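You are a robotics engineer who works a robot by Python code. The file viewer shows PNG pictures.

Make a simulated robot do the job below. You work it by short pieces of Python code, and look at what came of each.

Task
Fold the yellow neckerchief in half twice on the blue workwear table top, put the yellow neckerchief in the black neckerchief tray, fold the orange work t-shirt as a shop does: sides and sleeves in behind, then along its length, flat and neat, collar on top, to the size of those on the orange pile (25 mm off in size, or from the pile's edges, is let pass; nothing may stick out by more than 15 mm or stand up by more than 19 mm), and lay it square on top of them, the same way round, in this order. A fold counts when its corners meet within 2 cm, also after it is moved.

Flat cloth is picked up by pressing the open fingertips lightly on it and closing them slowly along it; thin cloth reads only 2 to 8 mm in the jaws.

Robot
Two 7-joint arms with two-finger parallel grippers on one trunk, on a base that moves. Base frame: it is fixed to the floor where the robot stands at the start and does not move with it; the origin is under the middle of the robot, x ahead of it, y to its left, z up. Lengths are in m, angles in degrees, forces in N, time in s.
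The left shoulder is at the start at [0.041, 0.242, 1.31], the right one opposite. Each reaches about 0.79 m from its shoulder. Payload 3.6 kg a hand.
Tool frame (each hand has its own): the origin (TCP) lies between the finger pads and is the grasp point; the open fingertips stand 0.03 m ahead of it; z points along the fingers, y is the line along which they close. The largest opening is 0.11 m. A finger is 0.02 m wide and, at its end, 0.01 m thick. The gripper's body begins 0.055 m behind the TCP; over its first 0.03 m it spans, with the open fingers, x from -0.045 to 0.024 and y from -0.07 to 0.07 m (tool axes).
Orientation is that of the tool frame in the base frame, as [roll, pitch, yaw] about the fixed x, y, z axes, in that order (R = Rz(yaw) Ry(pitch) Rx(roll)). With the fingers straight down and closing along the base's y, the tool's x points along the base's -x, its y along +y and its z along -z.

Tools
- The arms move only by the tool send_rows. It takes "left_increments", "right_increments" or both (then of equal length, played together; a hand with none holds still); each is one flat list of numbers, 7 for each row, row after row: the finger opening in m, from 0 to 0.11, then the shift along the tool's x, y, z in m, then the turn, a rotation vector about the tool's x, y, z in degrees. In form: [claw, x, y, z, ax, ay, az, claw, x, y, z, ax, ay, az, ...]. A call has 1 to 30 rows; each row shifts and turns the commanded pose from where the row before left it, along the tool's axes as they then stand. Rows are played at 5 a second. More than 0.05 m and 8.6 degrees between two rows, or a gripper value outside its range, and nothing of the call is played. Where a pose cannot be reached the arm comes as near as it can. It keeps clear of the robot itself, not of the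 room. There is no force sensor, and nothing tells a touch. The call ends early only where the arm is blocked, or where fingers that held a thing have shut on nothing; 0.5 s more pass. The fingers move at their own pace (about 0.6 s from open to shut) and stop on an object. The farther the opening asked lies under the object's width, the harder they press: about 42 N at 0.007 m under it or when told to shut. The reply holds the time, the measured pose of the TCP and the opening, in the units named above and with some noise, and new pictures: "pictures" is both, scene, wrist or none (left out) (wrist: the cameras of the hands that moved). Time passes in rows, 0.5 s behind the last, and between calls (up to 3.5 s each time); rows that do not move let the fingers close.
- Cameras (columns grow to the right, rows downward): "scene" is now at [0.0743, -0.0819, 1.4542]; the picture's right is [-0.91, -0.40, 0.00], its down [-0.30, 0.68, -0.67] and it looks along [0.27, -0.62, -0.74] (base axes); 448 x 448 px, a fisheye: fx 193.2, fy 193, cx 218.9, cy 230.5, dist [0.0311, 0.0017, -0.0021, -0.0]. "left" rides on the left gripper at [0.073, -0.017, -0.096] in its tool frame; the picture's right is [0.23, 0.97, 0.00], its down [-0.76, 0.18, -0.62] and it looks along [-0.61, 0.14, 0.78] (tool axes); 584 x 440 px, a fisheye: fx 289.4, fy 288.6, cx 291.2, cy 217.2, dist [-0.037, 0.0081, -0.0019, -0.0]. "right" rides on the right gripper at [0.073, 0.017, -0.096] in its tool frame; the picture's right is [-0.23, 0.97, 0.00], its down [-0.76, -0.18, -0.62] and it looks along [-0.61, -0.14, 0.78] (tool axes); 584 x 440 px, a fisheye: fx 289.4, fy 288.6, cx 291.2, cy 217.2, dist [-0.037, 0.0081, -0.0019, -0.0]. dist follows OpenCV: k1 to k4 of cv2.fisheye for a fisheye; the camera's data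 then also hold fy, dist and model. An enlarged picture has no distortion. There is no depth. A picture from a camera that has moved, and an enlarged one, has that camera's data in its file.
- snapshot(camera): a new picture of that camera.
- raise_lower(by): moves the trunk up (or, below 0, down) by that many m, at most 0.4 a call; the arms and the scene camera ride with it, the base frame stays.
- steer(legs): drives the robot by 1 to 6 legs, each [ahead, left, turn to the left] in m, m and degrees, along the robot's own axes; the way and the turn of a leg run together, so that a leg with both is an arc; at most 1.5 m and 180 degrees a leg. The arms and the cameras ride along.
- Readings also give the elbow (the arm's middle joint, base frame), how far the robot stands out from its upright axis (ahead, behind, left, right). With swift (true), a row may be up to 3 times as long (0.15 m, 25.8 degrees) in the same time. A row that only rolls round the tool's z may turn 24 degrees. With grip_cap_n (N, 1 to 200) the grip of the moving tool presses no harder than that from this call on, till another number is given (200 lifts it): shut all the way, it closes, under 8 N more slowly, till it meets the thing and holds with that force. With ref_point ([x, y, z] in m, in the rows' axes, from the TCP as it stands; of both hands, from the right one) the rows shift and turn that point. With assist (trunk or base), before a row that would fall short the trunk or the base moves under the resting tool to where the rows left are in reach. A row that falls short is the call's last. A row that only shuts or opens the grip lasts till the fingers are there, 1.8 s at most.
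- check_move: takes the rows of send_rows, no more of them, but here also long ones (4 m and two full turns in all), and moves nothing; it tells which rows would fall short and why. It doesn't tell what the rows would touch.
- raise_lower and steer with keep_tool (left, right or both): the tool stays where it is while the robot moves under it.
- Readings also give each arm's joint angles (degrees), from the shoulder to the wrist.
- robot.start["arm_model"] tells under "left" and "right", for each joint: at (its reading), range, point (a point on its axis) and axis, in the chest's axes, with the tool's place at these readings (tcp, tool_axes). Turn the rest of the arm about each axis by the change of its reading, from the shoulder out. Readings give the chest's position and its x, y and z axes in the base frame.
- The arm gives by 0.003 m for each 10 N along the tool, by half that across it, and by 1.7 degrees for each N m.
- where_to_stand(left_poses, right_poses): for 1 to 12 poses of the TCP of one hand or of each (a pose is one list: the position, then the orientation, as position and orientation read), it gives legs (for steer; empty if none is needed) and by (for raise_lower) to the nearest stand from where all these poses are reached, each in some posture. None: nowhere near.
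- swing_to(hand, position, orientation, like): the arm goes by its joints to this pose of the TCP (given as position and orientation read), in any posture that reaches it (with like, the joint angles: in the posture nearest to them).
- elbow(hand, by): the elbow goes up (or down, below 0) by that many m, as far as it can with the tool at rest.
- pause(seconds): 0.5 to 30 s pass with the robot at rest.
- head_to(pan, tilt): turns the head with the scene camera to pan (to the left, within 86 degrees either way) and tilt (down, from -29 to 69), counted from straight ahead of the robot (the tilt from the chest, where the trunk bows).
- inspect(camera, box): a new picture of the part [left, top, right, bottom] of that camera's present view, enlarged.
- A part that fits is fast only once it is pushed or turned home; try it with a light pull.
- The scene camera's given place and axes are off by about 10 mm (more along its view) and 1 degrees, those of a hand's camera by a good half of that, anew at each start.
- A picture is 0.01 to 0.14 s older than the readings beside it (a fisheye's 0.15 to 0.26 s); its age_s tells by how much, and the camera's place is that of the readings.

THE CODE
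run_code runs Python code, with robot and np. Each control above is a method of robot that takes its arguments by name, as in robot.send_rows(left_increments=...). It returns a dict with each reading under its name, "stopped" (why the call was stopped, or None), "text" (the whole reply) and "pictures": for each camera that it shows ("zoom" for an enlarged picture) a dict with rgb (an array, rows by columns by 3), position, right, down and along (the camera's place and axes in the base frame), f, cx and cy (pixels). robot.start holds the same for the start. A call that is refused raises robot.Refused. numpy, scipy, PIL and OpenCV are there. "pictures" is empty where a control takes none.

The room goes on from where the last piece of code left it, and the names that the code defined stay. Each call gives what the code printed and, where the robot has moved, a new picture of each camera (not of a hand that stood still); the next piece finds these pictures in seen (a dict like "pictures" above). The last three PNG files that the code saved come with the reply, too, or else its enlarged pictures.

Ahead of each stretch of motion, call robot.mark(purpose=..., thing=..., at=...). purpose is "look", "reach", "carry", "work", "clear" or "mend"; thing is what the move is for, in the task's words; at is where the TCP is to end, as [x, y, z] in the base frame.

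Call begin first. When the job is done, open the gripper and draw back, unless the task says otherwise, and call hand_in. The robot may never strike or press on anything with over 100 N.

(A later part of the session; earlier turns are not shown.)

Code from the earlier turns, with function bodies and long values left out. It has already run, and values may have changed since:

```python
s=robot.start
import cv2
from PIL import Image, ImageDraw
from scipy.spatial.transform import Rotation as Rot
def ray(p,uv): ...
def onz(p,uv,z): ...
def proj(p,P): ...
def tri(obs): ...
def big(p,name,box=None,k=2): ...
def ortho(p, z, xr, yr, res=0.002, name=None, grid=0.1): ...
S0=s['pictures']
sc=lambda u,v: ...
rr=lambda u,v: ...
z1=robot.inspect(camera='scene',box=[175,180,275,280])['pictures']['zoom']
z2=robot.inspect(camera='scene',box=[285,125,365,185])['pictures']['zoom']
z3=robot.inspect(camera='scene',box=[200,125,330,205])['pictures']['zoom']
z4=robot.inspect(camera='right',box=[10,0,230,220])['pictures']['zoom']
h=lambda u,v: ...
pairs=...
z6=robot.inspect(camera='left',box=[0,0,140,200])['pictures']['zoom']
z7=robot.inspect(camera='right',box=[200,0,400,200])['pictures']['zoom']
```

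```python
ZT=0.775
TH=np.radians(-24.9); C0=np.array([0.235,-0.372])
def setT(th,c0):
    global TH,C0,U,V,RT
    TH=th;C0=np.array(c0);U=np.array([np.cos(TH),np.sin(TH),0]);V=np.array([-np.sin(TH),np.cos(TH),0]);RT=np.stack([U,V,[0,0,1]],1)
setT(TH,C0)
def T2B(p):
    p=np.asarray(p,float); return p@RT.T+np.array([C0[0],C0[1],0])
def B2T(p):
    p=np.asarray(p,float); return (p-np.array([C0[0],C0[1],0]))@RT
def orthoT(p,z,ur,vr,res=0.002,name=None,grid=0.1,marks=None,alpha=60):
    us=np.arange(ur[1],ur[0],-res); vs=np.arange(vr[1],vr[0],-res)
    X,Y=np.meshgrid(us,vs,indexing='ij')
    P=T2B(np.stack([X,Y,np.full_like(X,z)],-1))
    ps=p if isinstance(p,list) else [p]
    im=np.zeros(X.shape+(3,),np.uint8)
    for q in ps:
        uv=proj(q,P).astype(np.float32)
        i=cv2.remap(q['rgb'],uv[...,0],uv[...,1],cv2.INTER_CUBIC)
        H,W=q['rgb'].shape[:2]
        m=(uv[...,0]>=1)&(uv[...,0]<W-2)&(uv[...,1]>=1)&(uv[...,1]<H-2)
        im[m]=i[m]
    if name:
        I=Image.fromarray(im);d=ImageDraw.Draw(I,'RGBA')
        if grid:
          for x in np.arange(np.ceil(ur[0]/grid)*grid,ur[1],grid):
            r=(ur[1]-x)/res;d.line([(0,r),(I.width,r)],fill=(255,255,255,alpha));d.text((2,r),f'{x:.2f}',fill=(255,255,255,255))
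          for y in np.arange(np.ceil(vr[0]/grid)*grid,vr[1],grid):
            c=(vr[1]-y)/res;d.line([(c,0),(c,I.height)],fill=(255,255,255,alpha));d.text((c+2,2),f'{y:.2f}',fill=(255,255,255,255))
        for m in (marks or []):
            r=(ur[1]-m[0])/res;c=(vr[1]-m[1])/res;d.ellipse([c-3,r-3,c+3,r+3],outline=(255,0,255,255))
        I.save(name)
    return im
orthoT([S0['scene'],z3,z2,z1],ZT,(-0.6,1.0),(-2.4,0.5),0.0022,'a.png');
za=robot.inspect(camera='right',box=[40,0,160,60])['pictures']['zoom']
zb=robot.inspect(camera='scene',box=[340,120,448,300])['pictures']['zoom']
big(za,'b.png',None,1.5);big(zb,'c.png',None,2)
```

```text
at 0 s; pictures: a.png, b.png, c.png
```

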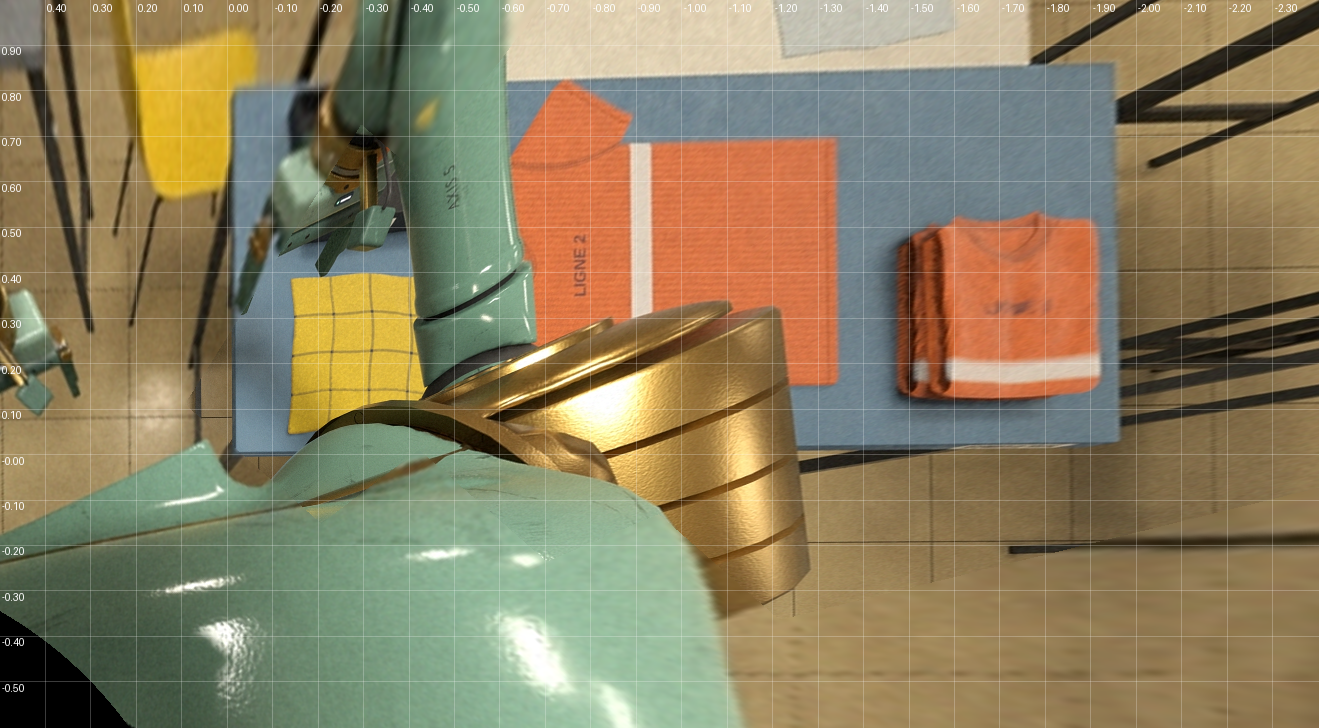

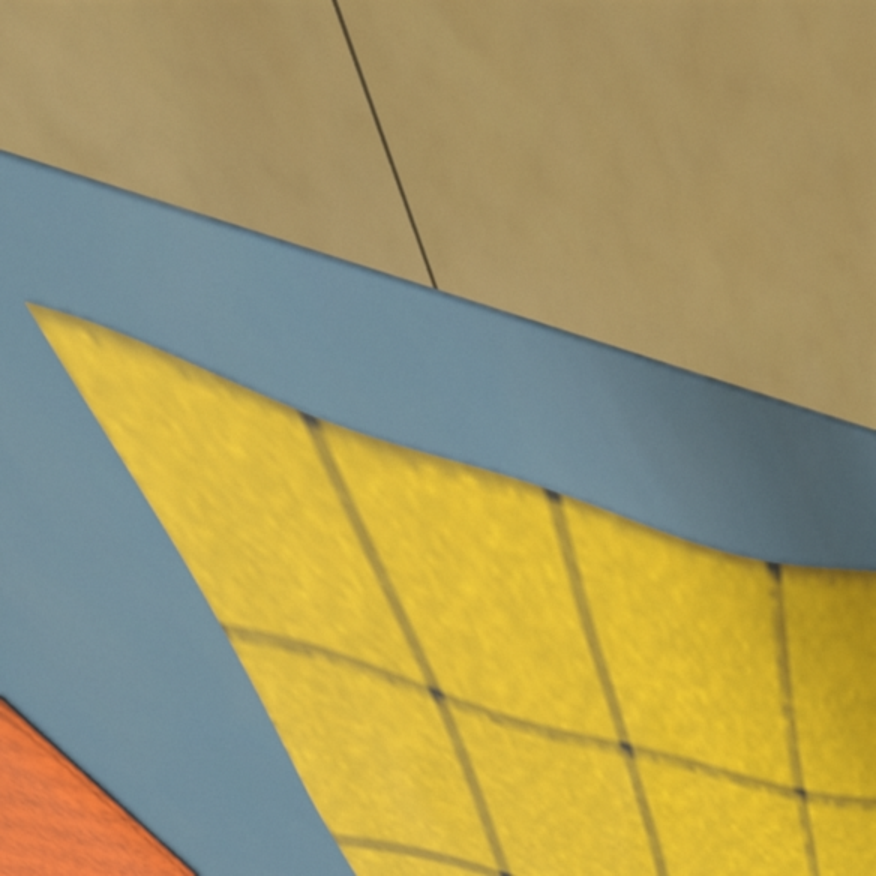

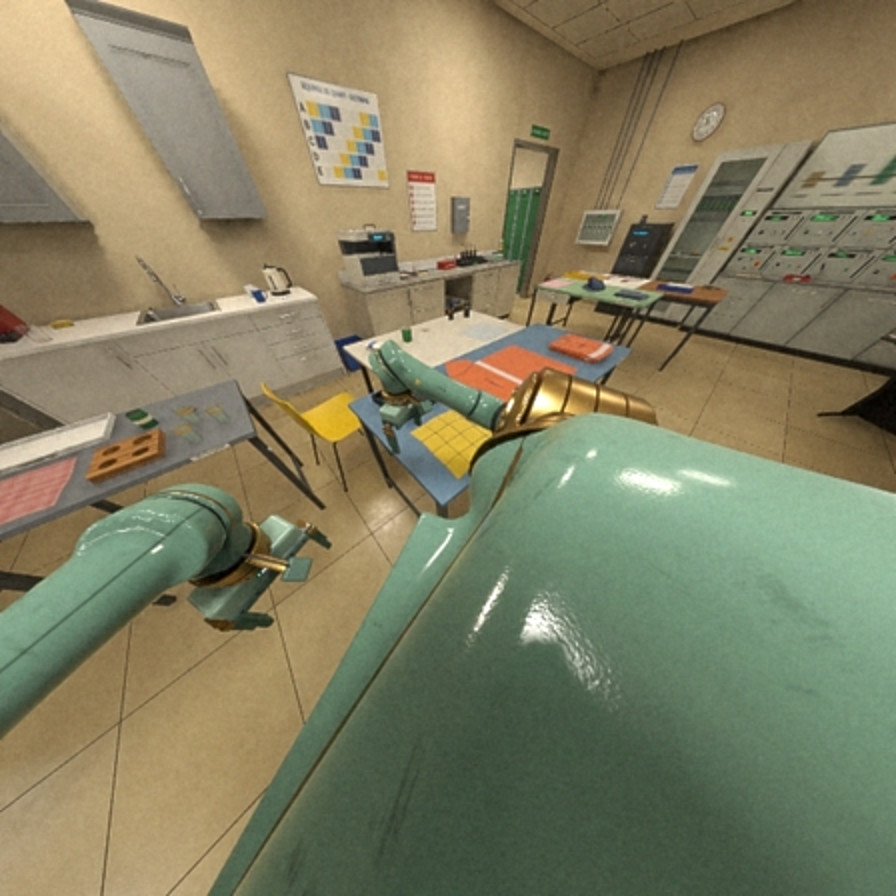

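```python
za=robot.inspect(camera='left',box=[170,0,420,60])['pictures']['zoom']
big(za,'a.png',None,1.5)
zb=robot.inspect(camera='right',box=[330,0,520,100])['pictures']['zoom']
big(zb,'b.png',None,1.5)
def poseT(p,yaw=0,tilt=0):
    # fingers down; yaw about vertical (0: closing along V), tilt>0: fingers lean toward +x of yawed frame
    R=RT@Rot.from_euler('z',yaw,degrees=True).as_matrix()@Rot.from_euler('y',-tilt,degrees=True).as_matrix()@np.diag([-1,1,-1.])
    return T2B(p),R
def plist(P,R): return list(map(float,P))+list(map(float,Rot.from_matrix(R).as_euler('xyz',degrees=True)))
for u in [0.3,0.6]:
    r=robot.where_to_stand(left_poses=[plist(*poseT([u,-0.15,0.8]))],right_poses=[plist(*poseT([u,-0.45,0.8]))])
    print(r['text'])
```

```text
legs: [[0.0, -0.675, 0.0]]
by: -0.1
legs: [[0.675, -0.3, 0.0], [0.0, 0.0, -60.0]]
by: -0.3
at 0 s; pictures: scene, a.png, b.png
```

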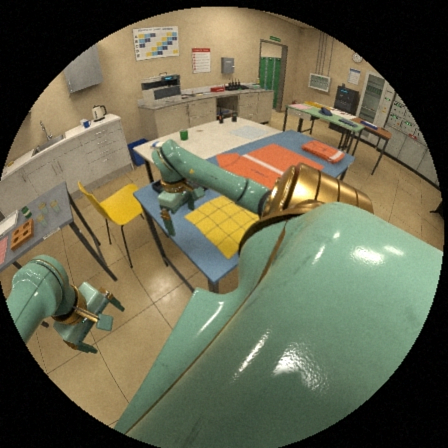

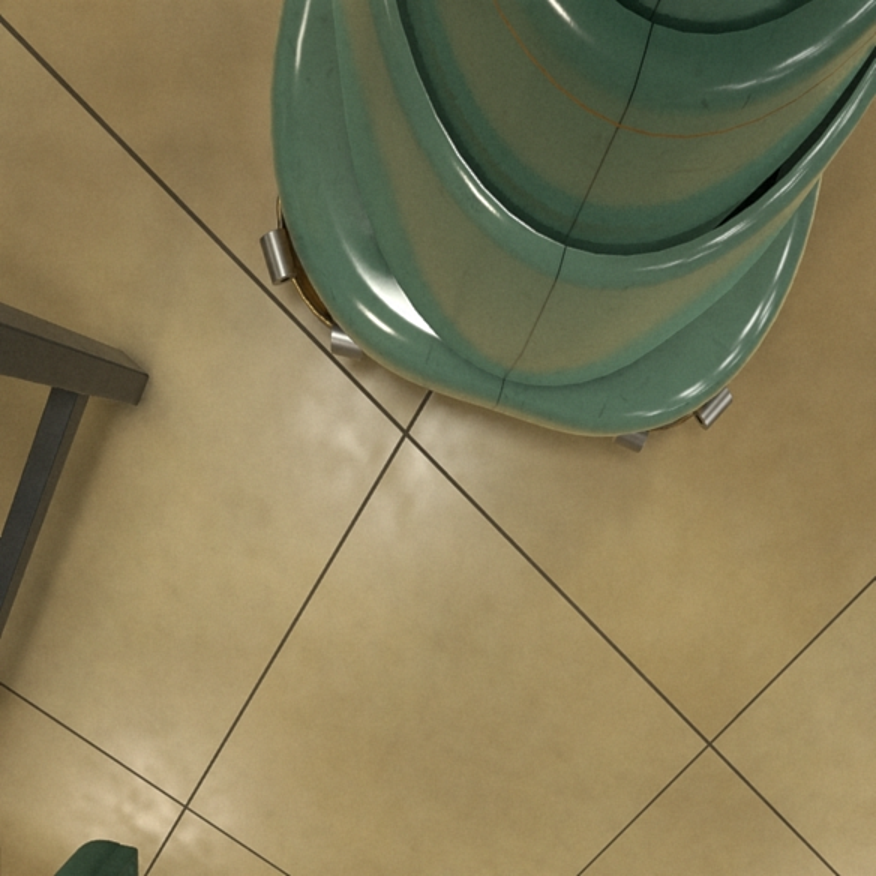

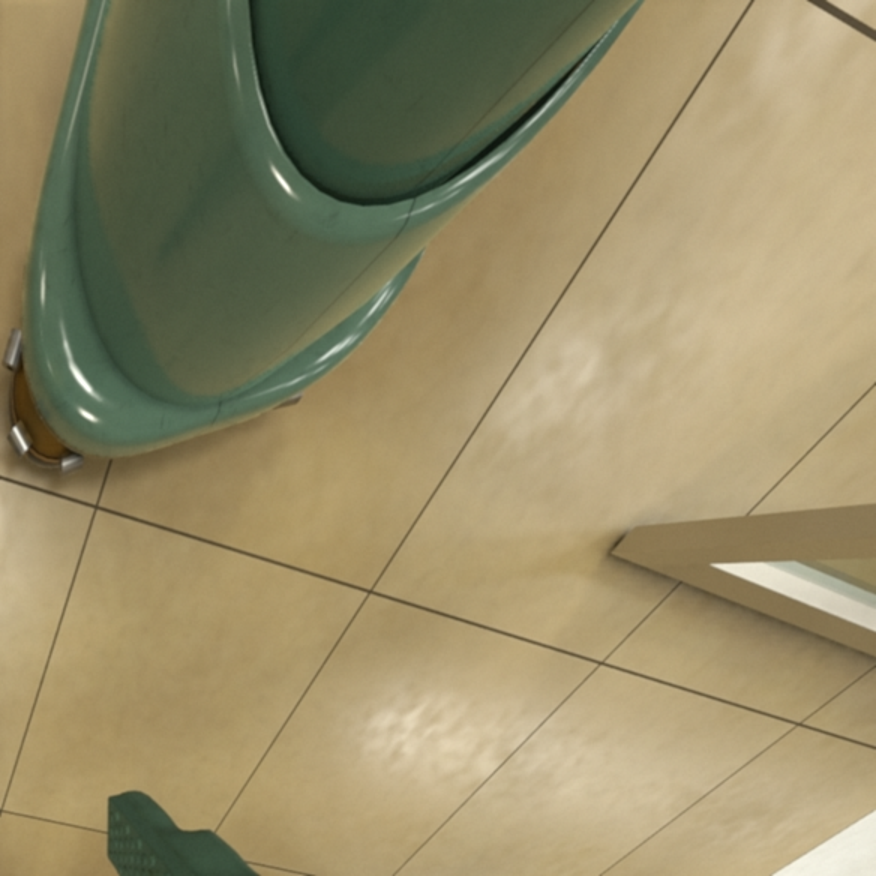

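```python
g=lambda u,v:(u/1.5-0.17,v/1.5-0.17)
def ony(p,uv,y):
    d=ray(p,uv);o=np.array(p['position']);return o+d*(y-o[1])/d[1]
for uv in [(215,422),(220,400),(405,230),(412,200),(520,100),(600,30)]: print(ony(zb,g(*uv),0))
print(tri([(za,g(566,247)),(zb,g(412,200))]),tri([(za,g(505,378)),(zb,g(220,400))]))
print('leg',B2T(onz(za,g(140,403),0)),B2T(onz(za,g(150,375),0)))
print('wheels',onz(za,g(268,240),0.05),onz(za,g(345,355),0.05),onz(za,g(635,445),0.05),onz(za,g(725,400),0.05))
print('wall corner',onz(zb,g(612,552),0))
zc=robot.inspect(camera='right',box=[300,0,560,30])['pictures']['zoom']
big(zc,'a.png',None,1.5)
```

```text
[0.1934 0.     0.2581]
[0.1756 0.     0.2654]
[0.1512 0.     0.5378]
[0.1381 0.     0.5375]
[0.1335 0.     0.6128]
[0.1326 0.     0.6534]
(array([ 0.1458, -0.0016,  0.5399]), array([0.0069, 0.0069])) (array([0.1823, 0.0003, 0.2658]), array([0.0067, 0.0067]))
leg [ 0.0568 -0.0051  0.    ] [ 0.0264 -0.0061  0.    ]
wheels [ 0.1239 -0.2544  0.05  ] [ 0.1914 -0.1628  0.05  ] [0.1904 0.184  0.05  ] [0.1301 0.2688 0.05  ]
wall corner [0.5212 0.9033 0.    ]
at 0 s; pictures: a.png
```

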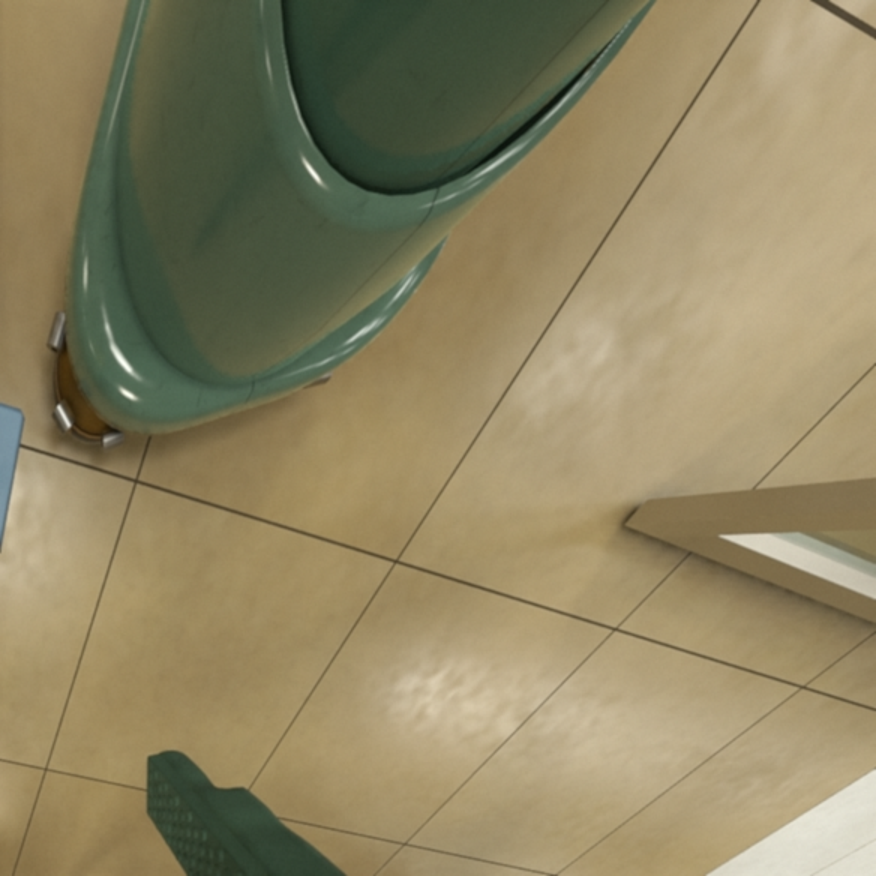

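```python
AM=robot.start['arm_model']
def rodr(a,t):
    K=np.array([[0,-a[2],a[1]],[a[2],0,-a[0]],[-a[1],a[0],0]]);return np.eye(3)+np.sin(t)*K+(1-np.cos(t))*K@K
def fk(hand,q):
    m=AM[hand];R=np.eye(3);t=np.zeros(3);axs=[];pts=[]
    for i in range(7):
        a=np.array(m['axis'][i]);a/=np.linalg.norm(a);p=np.array(m['point'][i])
        axs.append(R@a);pts.append(R@p+t)
        Ri=rodr(a,np.radians(q[i]-m['at'][i]));t=t+R@(p-Ri@p);R=R@Ri
    return R@np.array(m['tcp'])+t,R@np.array(m['tool_axes']).T,np.array(axs),np.array(pts)
def ik(hand,P,R,q0,it=80,margin=3):
    m=AM[hand];lo,hi=np.array(m['range']).T;lo=lo+margin;hi=hi-margin;q=np.array(q0,float)
    for _ in range(it):
        p,r,ax,pt=fk(hand,q)
        e=np.r_[P-p,0.3*Rot.from_matrix(R@r.T).as_rotvec()]
        if np.linalg.norm(e)<2e-4:break
        J=np.r_[np.cross(ax,p-pt).T,0.3*ax.T]
        w=np.ones(7)
        for k in range(2):
            Jw=J*w;dq=w*(Jw.T@np.linalg.solve(Jw@Jw.T+1e-4*np.eye(6),e))
            w=np.where(((q<=lo+1e-6)&(dq<0))|((q>=hi-1e-6)&(dq>0)),0,w)
        dq=np.degrees(dq);dq*=min(1,15/np.abs(dq).max());q=np.clip(q+dq,lo,hi)
    return q,np.linalg.norm(e),pt[3]
CH0=np.array(s['chest axes']).T
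def chest(bu,bv,head,dz):
    Rz=Rot.from_euler('z',np.degrees(TH)+head,degrees=True).as_matrix()
    return T2B([bu,bv,0])+Rz@np.array([0.022,0,1.311+dz]),Rz@CH0
def tryik(hand,P,R,ch,q0=None):
    c,Rc=ch
    q,e,el=ik(hand,Rc.T@(P-c),Rc.T@R,AM[hand]['at'] if q0 is None else q0)
    return q,e,B2T(Rc@el+c)
for hand in ['left','right']:
    p,r,_,_=fk(hand,s[hand+'_joint angles']);print(CH0@p+np.array(s['chest position']),s[hand+'_position'])
for dz in [-0.15,-0.25]:
  ch=chest(0.23,0.25,-90,dz)
  for hand,p,tilt in [('left',[0.38,-0.45,0.8],30),('right',[0.07,-0.45,0.8],30),('left',[0.38,-0.45,0.8],40),('left',[0.38,-0.15,0.8],0),('right',[0.07,-0.15,0.8],0),('left',[0.7,-0.25,0.82],20),('left',[0.07,-0.22,0.8],0),('right',[0.38,-0.22,0.8],0)]:
    q,e,el=tryik(hand,*poseT(p,-90,tilt),ch);print(dz,hand,p,tilt,np.round(q),round(e,4),el)
```

```text
[ 0.3428 -0.0448  1.0541] [0.3429, -0.0449, 1.0535]
[ 0.3564 -0.4189  1.0471] [0.3568, -0.4195, 1.0468]
-0.15 left [0.38, -0.45, 0.8] 30 [ 72.  -4. -66.  11.  65. -52.  34.] 0.0007 [ 0.4242 -0.084   1.0585]
-0.15 right [0.07, -0.45, 0.8] 30 [ 66. -12.  27.  18. 133.  57. 169.] 0.0002 [ 0.0394 -0.078   1.0437]
-0.15 left [0.38, -0.45, 0.8] 40 [ 66.   9. -74.  39.  50. -51.  57.] 0.0001 [ 0.4932 -0.0735  1.0251]
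-0.15 left [0.38, -0.15, 0.8] 0 [  58.   36.  -77.  106.   95. -108.  101.] 0.0 [ 0.6343 -0.0128  1.0089]
-0.15 right [0.07, -0.15, 0.8] 0 [ 26.  17. -31. 107. 142. 155. 152.] 0.0 [-0.0879  0.0707  0.8892]
-0.15 left [0.7, -0.25, 0.82] 20 [ 51.  67. -62.  85.  88. -68.  37.] 0.0001 [0.7484 0.0912 1.0705]
-0.15 left [0.07, -0.22, 0.8] 0 [ 67. -20. -79.  41.  88. -98.  92.] 0.0386 [ 0.338  -0.0571  1.0619]
-0.15 right [0.38, -0.22, 0.8] 0 [ 43. -20. -38.  66. 142. 136. 169.] 0.0802 [0.1124 0.0089 0.9526]
-0.25 left [0.38, -0.45, 0.8] 30 [ 75.  10. -64.  44.  67. -77.  54.] 0.0001 [ 0.4986 -0.0909  0.9716]
-0.25 right [0.07, -0.45, 0.8] 30 [ 62.  -9.   1.  45. 146.  88. 160.] 0.0001 [ 0.0372 -0.07    0.9249]
-0.25 left [0.38, -0.45, 0.8] 40 [ 71.  16. -68.  57.  57. -70.  63.] 0.0 [ 0.5302 -0.0805  0.9541]
-0.25 left [0.38, -0.15, 0.8] 0 [  71.   39.  -77.  114.  114. -118.  112.] 0.0 [ 0.6451 -0.0357  0.9675]
-0.25 right [0.07, -0.15, 0.8] 0 [ 44.  28. -44. 115. 161. 161. 167.] 0.0138 [-0.1418  0.0079  0.8576]
-0.25 left [0.7, -0.25, 0.82] 20 [ 58.  71. -56.  92.  98. -85.  43.] 0.0 [0.7595 0.0983 1.0022]
-0.25 left [0.07, -0.22, 0.8] 0 [  80.  -20.  -81.   44.  106. -108.  100.] 0.0271 [ 0.3381 -0.0727  1.0261]
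-0.25 right [0.38, -0.22, 0.8] 0 [ 56. -20. -44.  67. 143. 152. 169.] 0.0552 [ 0.1145 -0.0311  0.9021]
at 0 s; pictures: none, as the robot has not moved
```

```python
def leg_to(cur,tgt):
    # cur,tgt: x,y,heading(deg) in base frame -> constant twist
    th=np.radians(tgt[2]-cur[2]);c,s_=np.cos(np.radians(cur[2])),np.sin(np.radians(cur[2]))
    d=np.array([[c,s_],[-s_,c]])@(np.array(tgt[:2])-np.array(cur[:2]))
    if abs(th)<1e-6: return [float(d[0]),float(d[1]),0.]
    Vm=np.array([[np.sin(th),-(1-np.cos(th))],[1-np.cos(th),np.sin(th)]])/th
    w=np.linalg.solve(Vm,d);return [float(w[0]),float(w[1]),float(np.degrees(th))]
def sim_legs(cur,legs,n=40):
    x,y,a=cur;out=[]
    for l in legs:
        for i in range(n):
            am=np.radians(a+l[2]/n/2);x+=(l[0]*np.cos(am)-l[1]*np.sin(am))/n;y+=(l[0]*np.sin(am)+l[1]*np.cos(am))/n;a+=l[2]/n;out.append((x,y,a))
    return np.array(out)
FOOT=np.array([[0.205,0.19],[0.205,0],[0.205,-0.19],[0.14,-0.28],[0,-0.28],[-0.2,-0.28],[-0.275,-0.19],[-0.275,0],[-0.275,0.19],[-0.2,0.28],[0,0.28],[0.14,0.28]])
FOOT=np.concatenate([np.linspace(FOOT[i],FOOT[(i+1)%12],8) for i in range(12)])
def clearance(path):
    out=[]
    for x,y,a in path:
        c,s_=np.cos(np.radians(a)),np.sin(np.radians(a))
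        P=FOOT@np.array([[c,s_],[-s_,c]])+[x,y];Tt=B2T(np.c_[P,np.zeros(len(P))])
        du=np.maximum(0-Tt[:,0],0);dv=np.maximum(Tt[:,1]-0,0);out.append(np.hypot(du,dv).min())
    return np.array(out)
def standT(u,v,hd): p=T2B([u,v,0]);return [p[0],p[1],np.degrees(TH)+hd]
cur=s['robot x, y, heading']
tg=standT(0.19,0.26,-90);L=leg_to(cur,tg);print(tg,L);pa=sim_legs(cur,[L]);print(pa[-1],clearance(pa)[::3])
```

```text
[np.float64(0.516807674190926), np.float64(-0.2161653608240424), np.float64(-114.9)] [0.5483636324952684, 0.38219891828049507, -115.10000000000002]
[   0.5169   -0.2162 -114.9   ] [0.1343 0.1398 0.1436 0.145  0.144  0.1405 0.1346 0.1265 0.1164 0.1048
 0.0928 0.0803 0.0676 0.055 ]
at 0 s; pictures: none, as the robot has not moved
```

```python
ST={}
def upd(r,show=True):
    for k,v in r.items():
        if k not in('pictures','text'): ST[k]=v
    if r.get('stopped'): print('STOPPED',r['stopped'])
    if show: status()
    return r
def curpose(hand):
    return np.array(ST[hand+'_position']),Rot.from_euler('xyz',ST[hand+'_orientation'],degrees=True).as_matrix()
def status():
    b=ST['robot x, y, heading'];print('t',ST['time_s'],'base T',B2T([b[0],b[1],0])[:2],round(b[2]-np.degrees(TH),1),'chest z',ST['chest position'][2])
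    for hd in['left','right']:
        P,R=curpose(hd);Rt=RT.T@R
        print(hd,'tcp',B2T(P),'tip',B2T(P+0.03*R[:,2]),'z',np.round(Rt[:,2],2),'y',np.round(Rt[:,1],2),'gap',ST[hd+'_finger_gap'],'q',np.round(ST[hd+'_joint angles']).astype(int),'elb',np.round(B2T(ST[hd+'_elbow']),2))
upd(s,False)
robot.mark(purpose='reach',thing='yellow neckerchief',at=list(map(float,T2B([0.23,-0.15,1.05]))))
upd(robot.head_to(pan=0,tilt=52),False)
r=upd(robot.steer(legs=[L]));print(r['text'])
```

```text
t 8.2 base T [0.1903 0.2604] -90.3 chest z 1.3109
left tcp [ 0.143  -0.0853  1.0535] tip [ 0.1432 -0.0854  1.0235] z [ 0.01 -0.   -1.  ] y [ 1.   -0.01  0.01] gap 0.11 q [  77    6  -86  102  114 -118  136] elb [ 0.43 -0.09  1.22]
right tcp [-0.2313 -0.0951  1.0464] tip [-0.2312 -0.095   1.0164] z [ 0.  0. -1.] y [ 1.   -0.01  0.  ] gap 0.11 q [ 12  50   4 116 162 164 124] elb [-0.29  0.16  1.12]
time_s: 8.2
left_position: [0.3288, -0.5096, 1.0535]
left_orientation: [179.6, 0.2, 64.3]
left_finger_gap: 0.11
left_joint angles: [76.8, 5.5, -86.0, 102.5, 114.3, -118.5, 135.5]
left_elbow: [0.589, -0.6331, 1.2221]
right_position: [-0.0149, -0.3609, 1.0464]
right_orientation: [179.8, -0.2, 64.6]
right_finger_gap: 0.11
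right_joint angles: [12.4, 49.5, 4.5, 115.5, 162.4, 164.2, 124.2]
right_elbow: [0.0401, -0.1041, 1.1161]
trunk travel left (down, up): [-0.424, 0.339]
robot x, y, heading: [0.5173, -0.2159, -115.2]
stands out: [0.42, 0.29, 0.31, 0.56]
chest position: [0.5077, -0.2388, 1.3109]
chest axes: [[-0.4298, -0.901, -0.0594], [0.9025, -0.4306, 0.0004], [-0.0259, -0.0535, 0.9982]]
head pan, tilt: [0.0, 52.1]
cut short: leg 1
at 8 s; pictures: scene, right, left
```

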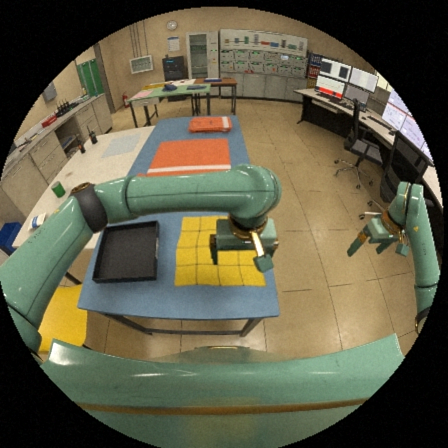

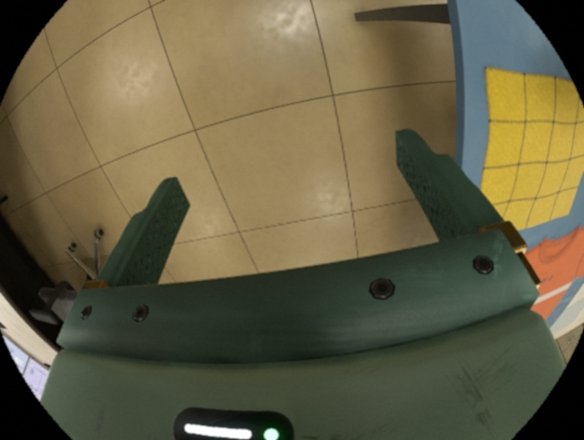

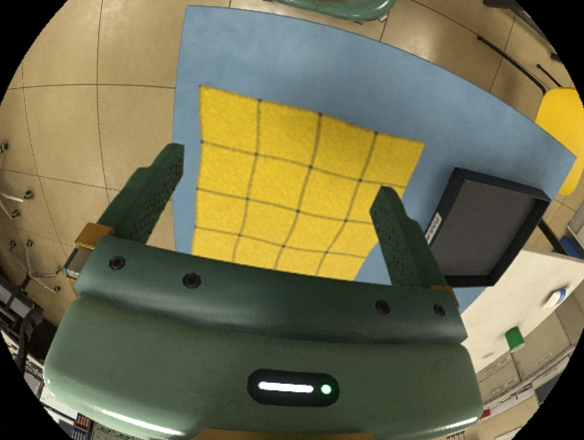

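```python
def zoom(cam,box):
    p=robot.inspect(camera=cam,box=[int(b) for b in box])['pictures']['zoom'];p['cam']=cam;return p
A_l=zoom('left',[175,60,445,300]);A_r=zoom('right',[440,50,584,250]);A_s=zoom('scene',[85,200,290,320])
A_l0=robot.snapshot(camera='left')['pictures']['left']
big(A_l,'a.png',None,2);big(A_r,'b.png',None,2);big(A_s,'c.png',None,2.5)
```

```text
at 8 s; pictures: a.png, b.png, c.png
```

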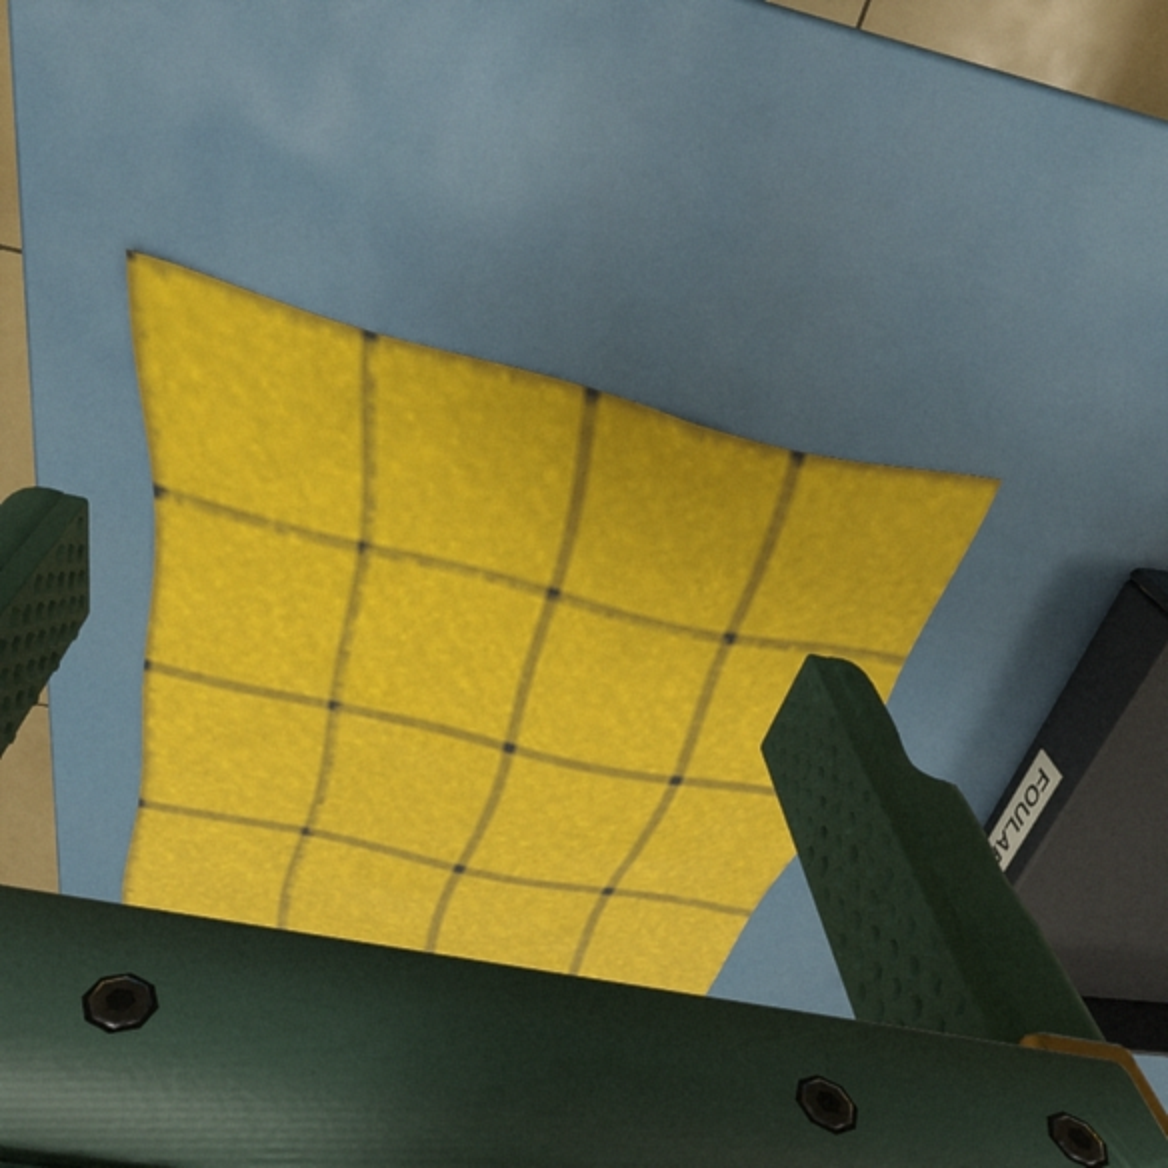

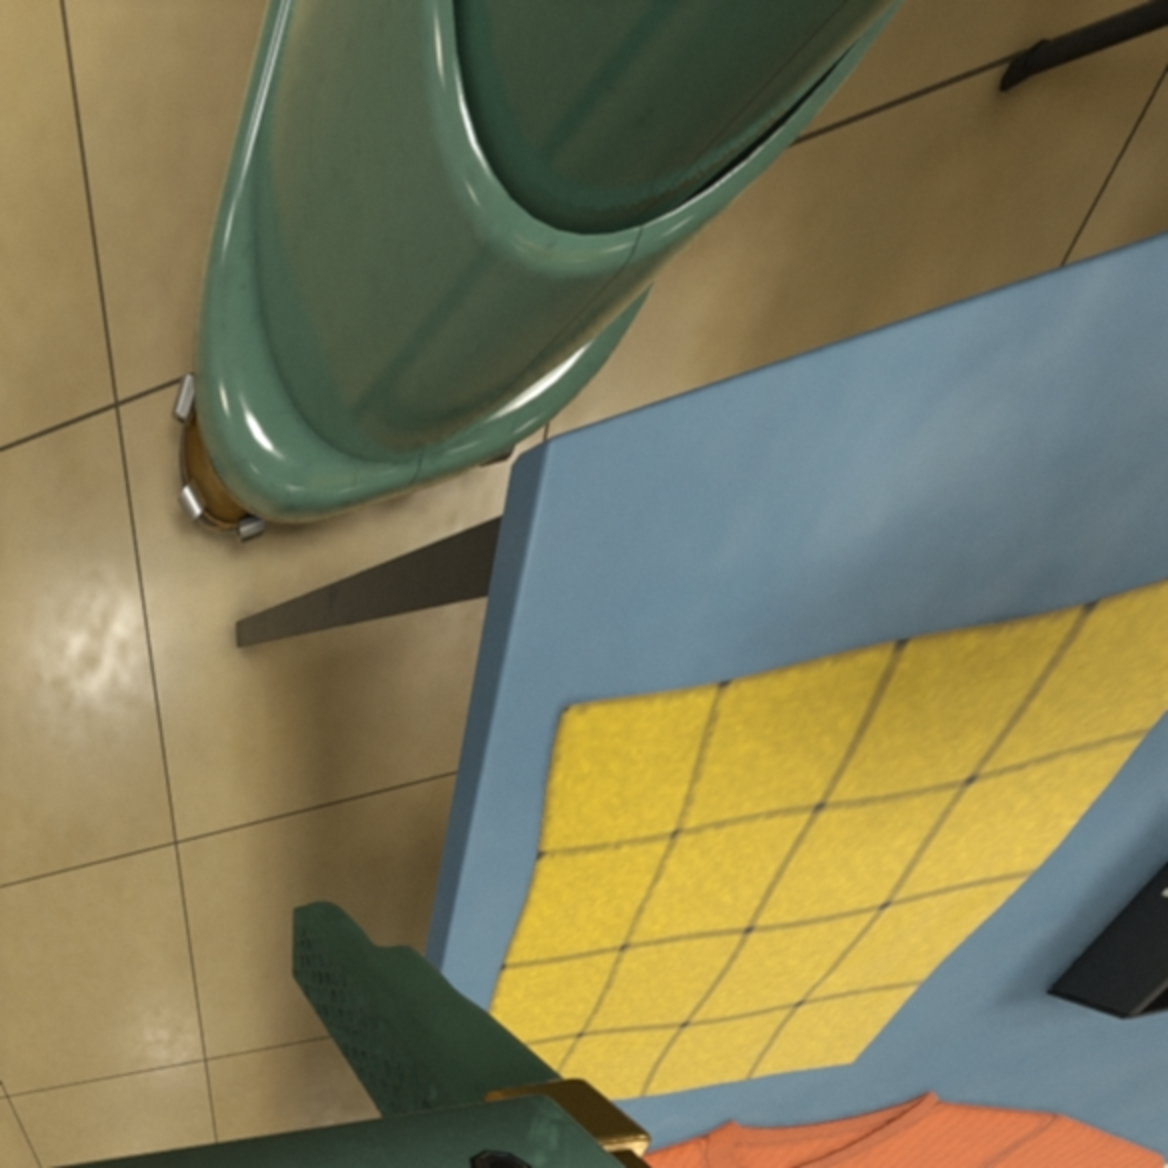

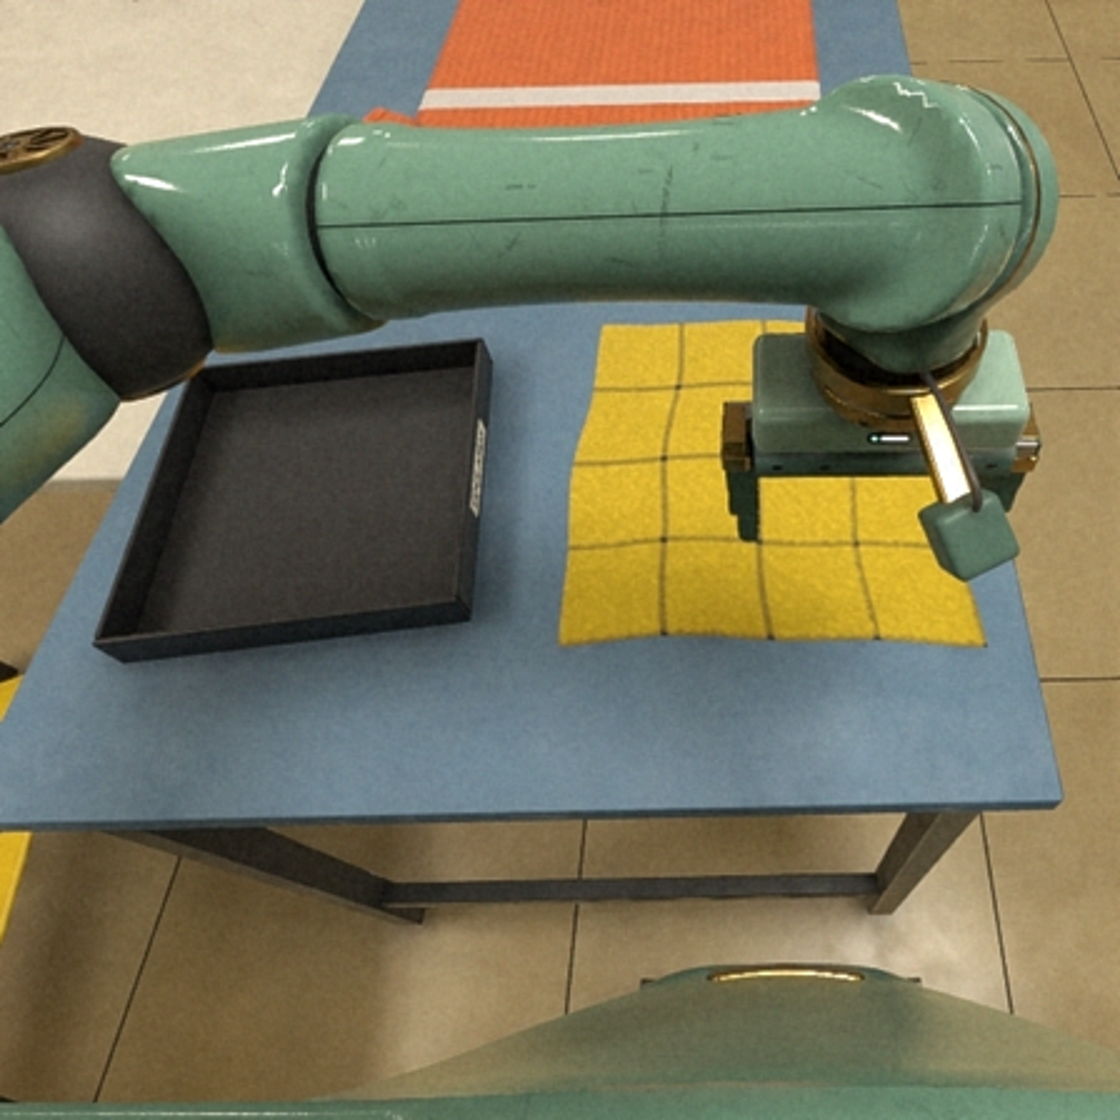

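```python
from scipy.optimize import least_squares
z1['cam']='scene';z4['cam']='right';z6['cam']='left'
OBS=[]  # (pic, stand, name, uv)
def addobs(p,stand,k,d):
    for n,uv in d.items(): OBS.append((p,stand,n,((uv[0]+.5)/k-.5,(uv[1]+.5)/k-.5)))
addobs(z4,0,2,{'00':(951,575),'10':(939,791),'20':(940,945),'30':(938,1060),'01':(756,553),'02':(541,484),'03':(305,410),'04':(27,295),'11':(782,773),'21':(804,930),'31':(820,1044),'12':(612,730),'22':(657,902),'32':(698,1028),'13':(426,677),'23':(495,857),'33':(563,991),'44':(490,1075)})
addobs(z1,0,2,{'11':(476,496),'21':(380,410),'31':(293,331),'12':(585,422),'22':(488,338),'32':(394,265),'13':(690,356),'23':(596,278),'33':(500,214),'00':(472,700),'10':(371,591),'20':(271,494),'30':(185,403),'40':(90,336)})
addobs(z6,0,2,{'00':(52,232),'10':(97,494),'20':(150,700),'30':(180,847),'40':(234,973),'C':(459,420)})
addobs(A_l,1,2,{'00':(130,253),'10':(370,335),'20':(593,394),'30':(798,458),'40':(1000,480),'01':(159,491),'11':(362,546),'21':(553,594),'31':(730,638),'02':(148,664),'12':(333,705),'22':(509,748),'32':(676,780),'03':(141,803),'13':(305,831),'23':(458,869),'33':(608,891)})
addobs(A_r,1,2,{'00':(565,707),'10':(724,684),'20':(902,642),'30':(1090,605),'01':(541,855),'11':(676,832),'21':(820,806),'31':(971,779),'02':(503,967),'12':(625,947),'22':(750,930),'32':(886,905),'13':(581,1036),'23':(685,1025),'33':(799,1004),'44':(855,1062),'C':(548,440)})
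addobs(A_s,1,2.5,{'00':(985,645),'10':(878,638),'20':(772,638),'30':(663,633),'40':(559,644),'11':(856,545),'21':(759,541),'31':(664,539),'32':(665,458),'33':(678,386),'44':(603,325),'C':(1060,798)})
CAL={c:np.zeros(6) for c in['left','right','scene']}
def corr(p,cal=None,se=None):
    c=(cal or CAL)[p['cam']];q=dict(p)
    R=np.stack([p['right'],p['down'],p['along']],1)
    pos=np.array(p['position'])+R@c[:3];R=R@Rot.from_rotvec(c[3:]).as_matrix()
    if se is not None:
        Rz=Rot.from_rotvec([0,0,se[2]]).as_matrix();pos=Rz@pos+[se[0],se[1],0];R=Rz@R
    q['position']=pos;q['right'],q['down'],q['along']=R.T;return q
def bundle(OBS,ref=1,zfix=None,verbose=True):
    names=sorted({o[2] for o in OBS});stands=sorted({o[1] for o in OBS}-{ref})
    P0={}
    for n in names:
        o=[o for o in OBS if o[2]==n];P0[n]=np.mean([onz(a[0],a[3],ZT) for a in o],0)[:2]
    x0=np.r_[np.zeros(18),ZT,np.zeros(3*len(stands)),np.concatenate([P0[n] for n in names])]
    pics={id(o[0]):(o[0],o[1]) for o in OBS}
    def unpack(x):
        cal={c:x[6*i:6*i+6] for i,c in enumerate(['left','right','scene'])}
        se={st:x[19+3*i:22+3*i] for i,st in enumerate(stands)};se[ref]=np.zeros(3)
        pts=x[19+3*len(stands):].reshape(-1,2);return cal,x[18],se,dict(zip(names,pts))
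    def res(x):
        cal,z,se,pts=unpack(x);cp={k:corr(p,cal,se[st]) for k,(p,st) in pics.items()};r=[]
        for p,st,n,uv in OBS:
            zz=z-(0.002 if n[0]=='C' else 0)
            r+=list((proj(cp[id(p)],[*pts[n],zz])-uv)/p['f']/0.002)
        for c in cal: 
            k=1 if c=='scene' else .55
            r+=list(cal[c][:3]/(0.007*k))+list(cal[c][3:]/np.radians(0.7*k))
        for st in stands: r+=list(se[st]/[0.004,0.004,0.003])
        if zfix: r.append((z-zfix)/0.001)
        return np.array(r)
    o=least_squares(res,x0,loss='soft_l1',f_scale=2);cal,z,se,pts=unpack(o.x)
    cov=np.linalg.inv(o.jac.T@o.jac)
    if verbose:
        print('z',z,'+-',np.sqrt(cov[18,18]),'rms',np.sqrt(np.mean(res(o.x)[:2*len(OBS)]**2)),se)
        for c in cal: print(c,cal[c][:3]*1000,np.degrees(cal[c][3:]))
    return cal,z,se,pts
cal,z,se,pts=bundle(OBS)
for n in pts: print(n,B2T([*pts[n],z])[:2])
```

```text
z 0.7990269458065051 +- 0.004576584441202249 rms 0.5267430988178897 {0: array([0.0018, 0.0041, 0.0005]), 1: array([0., 0., 0.])}
left [  1.078    0.1963 -12.9523] [ 0.0266 -0.0604 -0.4062]
right [0.1777 2.7154 5.6071] [ 0.1843 -0.2792 -0.1319]
scene [-1.8081  5.3948 10.4804] [-0.6346 -0.1667  0.6286]
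00 [ 0.0288 -0.102 ]
01 [ 0.0387 -0.1833]
02 [ 0.0359 -0.2638]
03 [ 0.034  -0.3439]
04 [ 0.0249 -0.4223]
10 [ 0.1087 -0.1105]
11 [ 0.1176 -0.1888]
12 [ 0.1164 -0.2675]
13 [ 0.1126 -0.3457]
20 [ 0.1892 -0.1125]
21 [ 0.1964 -0.1928]
22 [ 0.1977 -0.2738]
23 [ 0.1907 -0.3541]
30 [ 0.2698 -0.118 ]
31 [ 0.2738 -0.1967]
32 [ 0.2781 -0.275 ]
33 [ 0.2684 -0.3529]
40 [ 0.3477 -0.1102]
44 [ 0.348  -0.4315]
C [-0.0062  0.0043]
at 8 s; pictures: none, as the robot has not moved
```

```python
def toolpts(hand,loc): P,R=curpose(hand);return P+np.asarray(loc)@R.T
F_l=zoom('left',[130,110,450,260]);F_r=zoom('right',[130,100,450,250])
for p,hd,nm in[(F_l,'left','a.png'),(F_r,'right','b.png')]:
    I=Image.fromarray(p['rgb']).resize((1752,1752),Image.BICUBIC);d=ImageDraw.Draw(I)
    for y in(-.055,.055):
        for x in(-.01,.01):
            uv=(proj(corr(p,cal),toolpts(hd,[x,y,0.03]))+.5)*3-.5;print(hd,x,y,uv)
            d.ellipse([uv[0]-4,uv[1]-4,uv[0]+4,uv[1]+4],outline=(255,0,0))
    I.crop((0,500,1752,1300)).save(nm)
```

```text
left -0.01 -0.055 [406.1164 862.8577]
left 0.01 -0.055 [408.1745 706.3712]
left -0.01 0.055 [1274.0648 1037.3607]
left 0.01 0.055 [1342.4966  909.5708]
right -0.01 -0.055 [ 460.6545 1074.2987]
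right 0.01 -0.055 [381.7552 929.4802]
right -0.01 0.055 [1430.7152  884.7254]
right 0.01 0.055 [1436.0491  702.7717]
at 8 s; pictures: a.png, b.png
```

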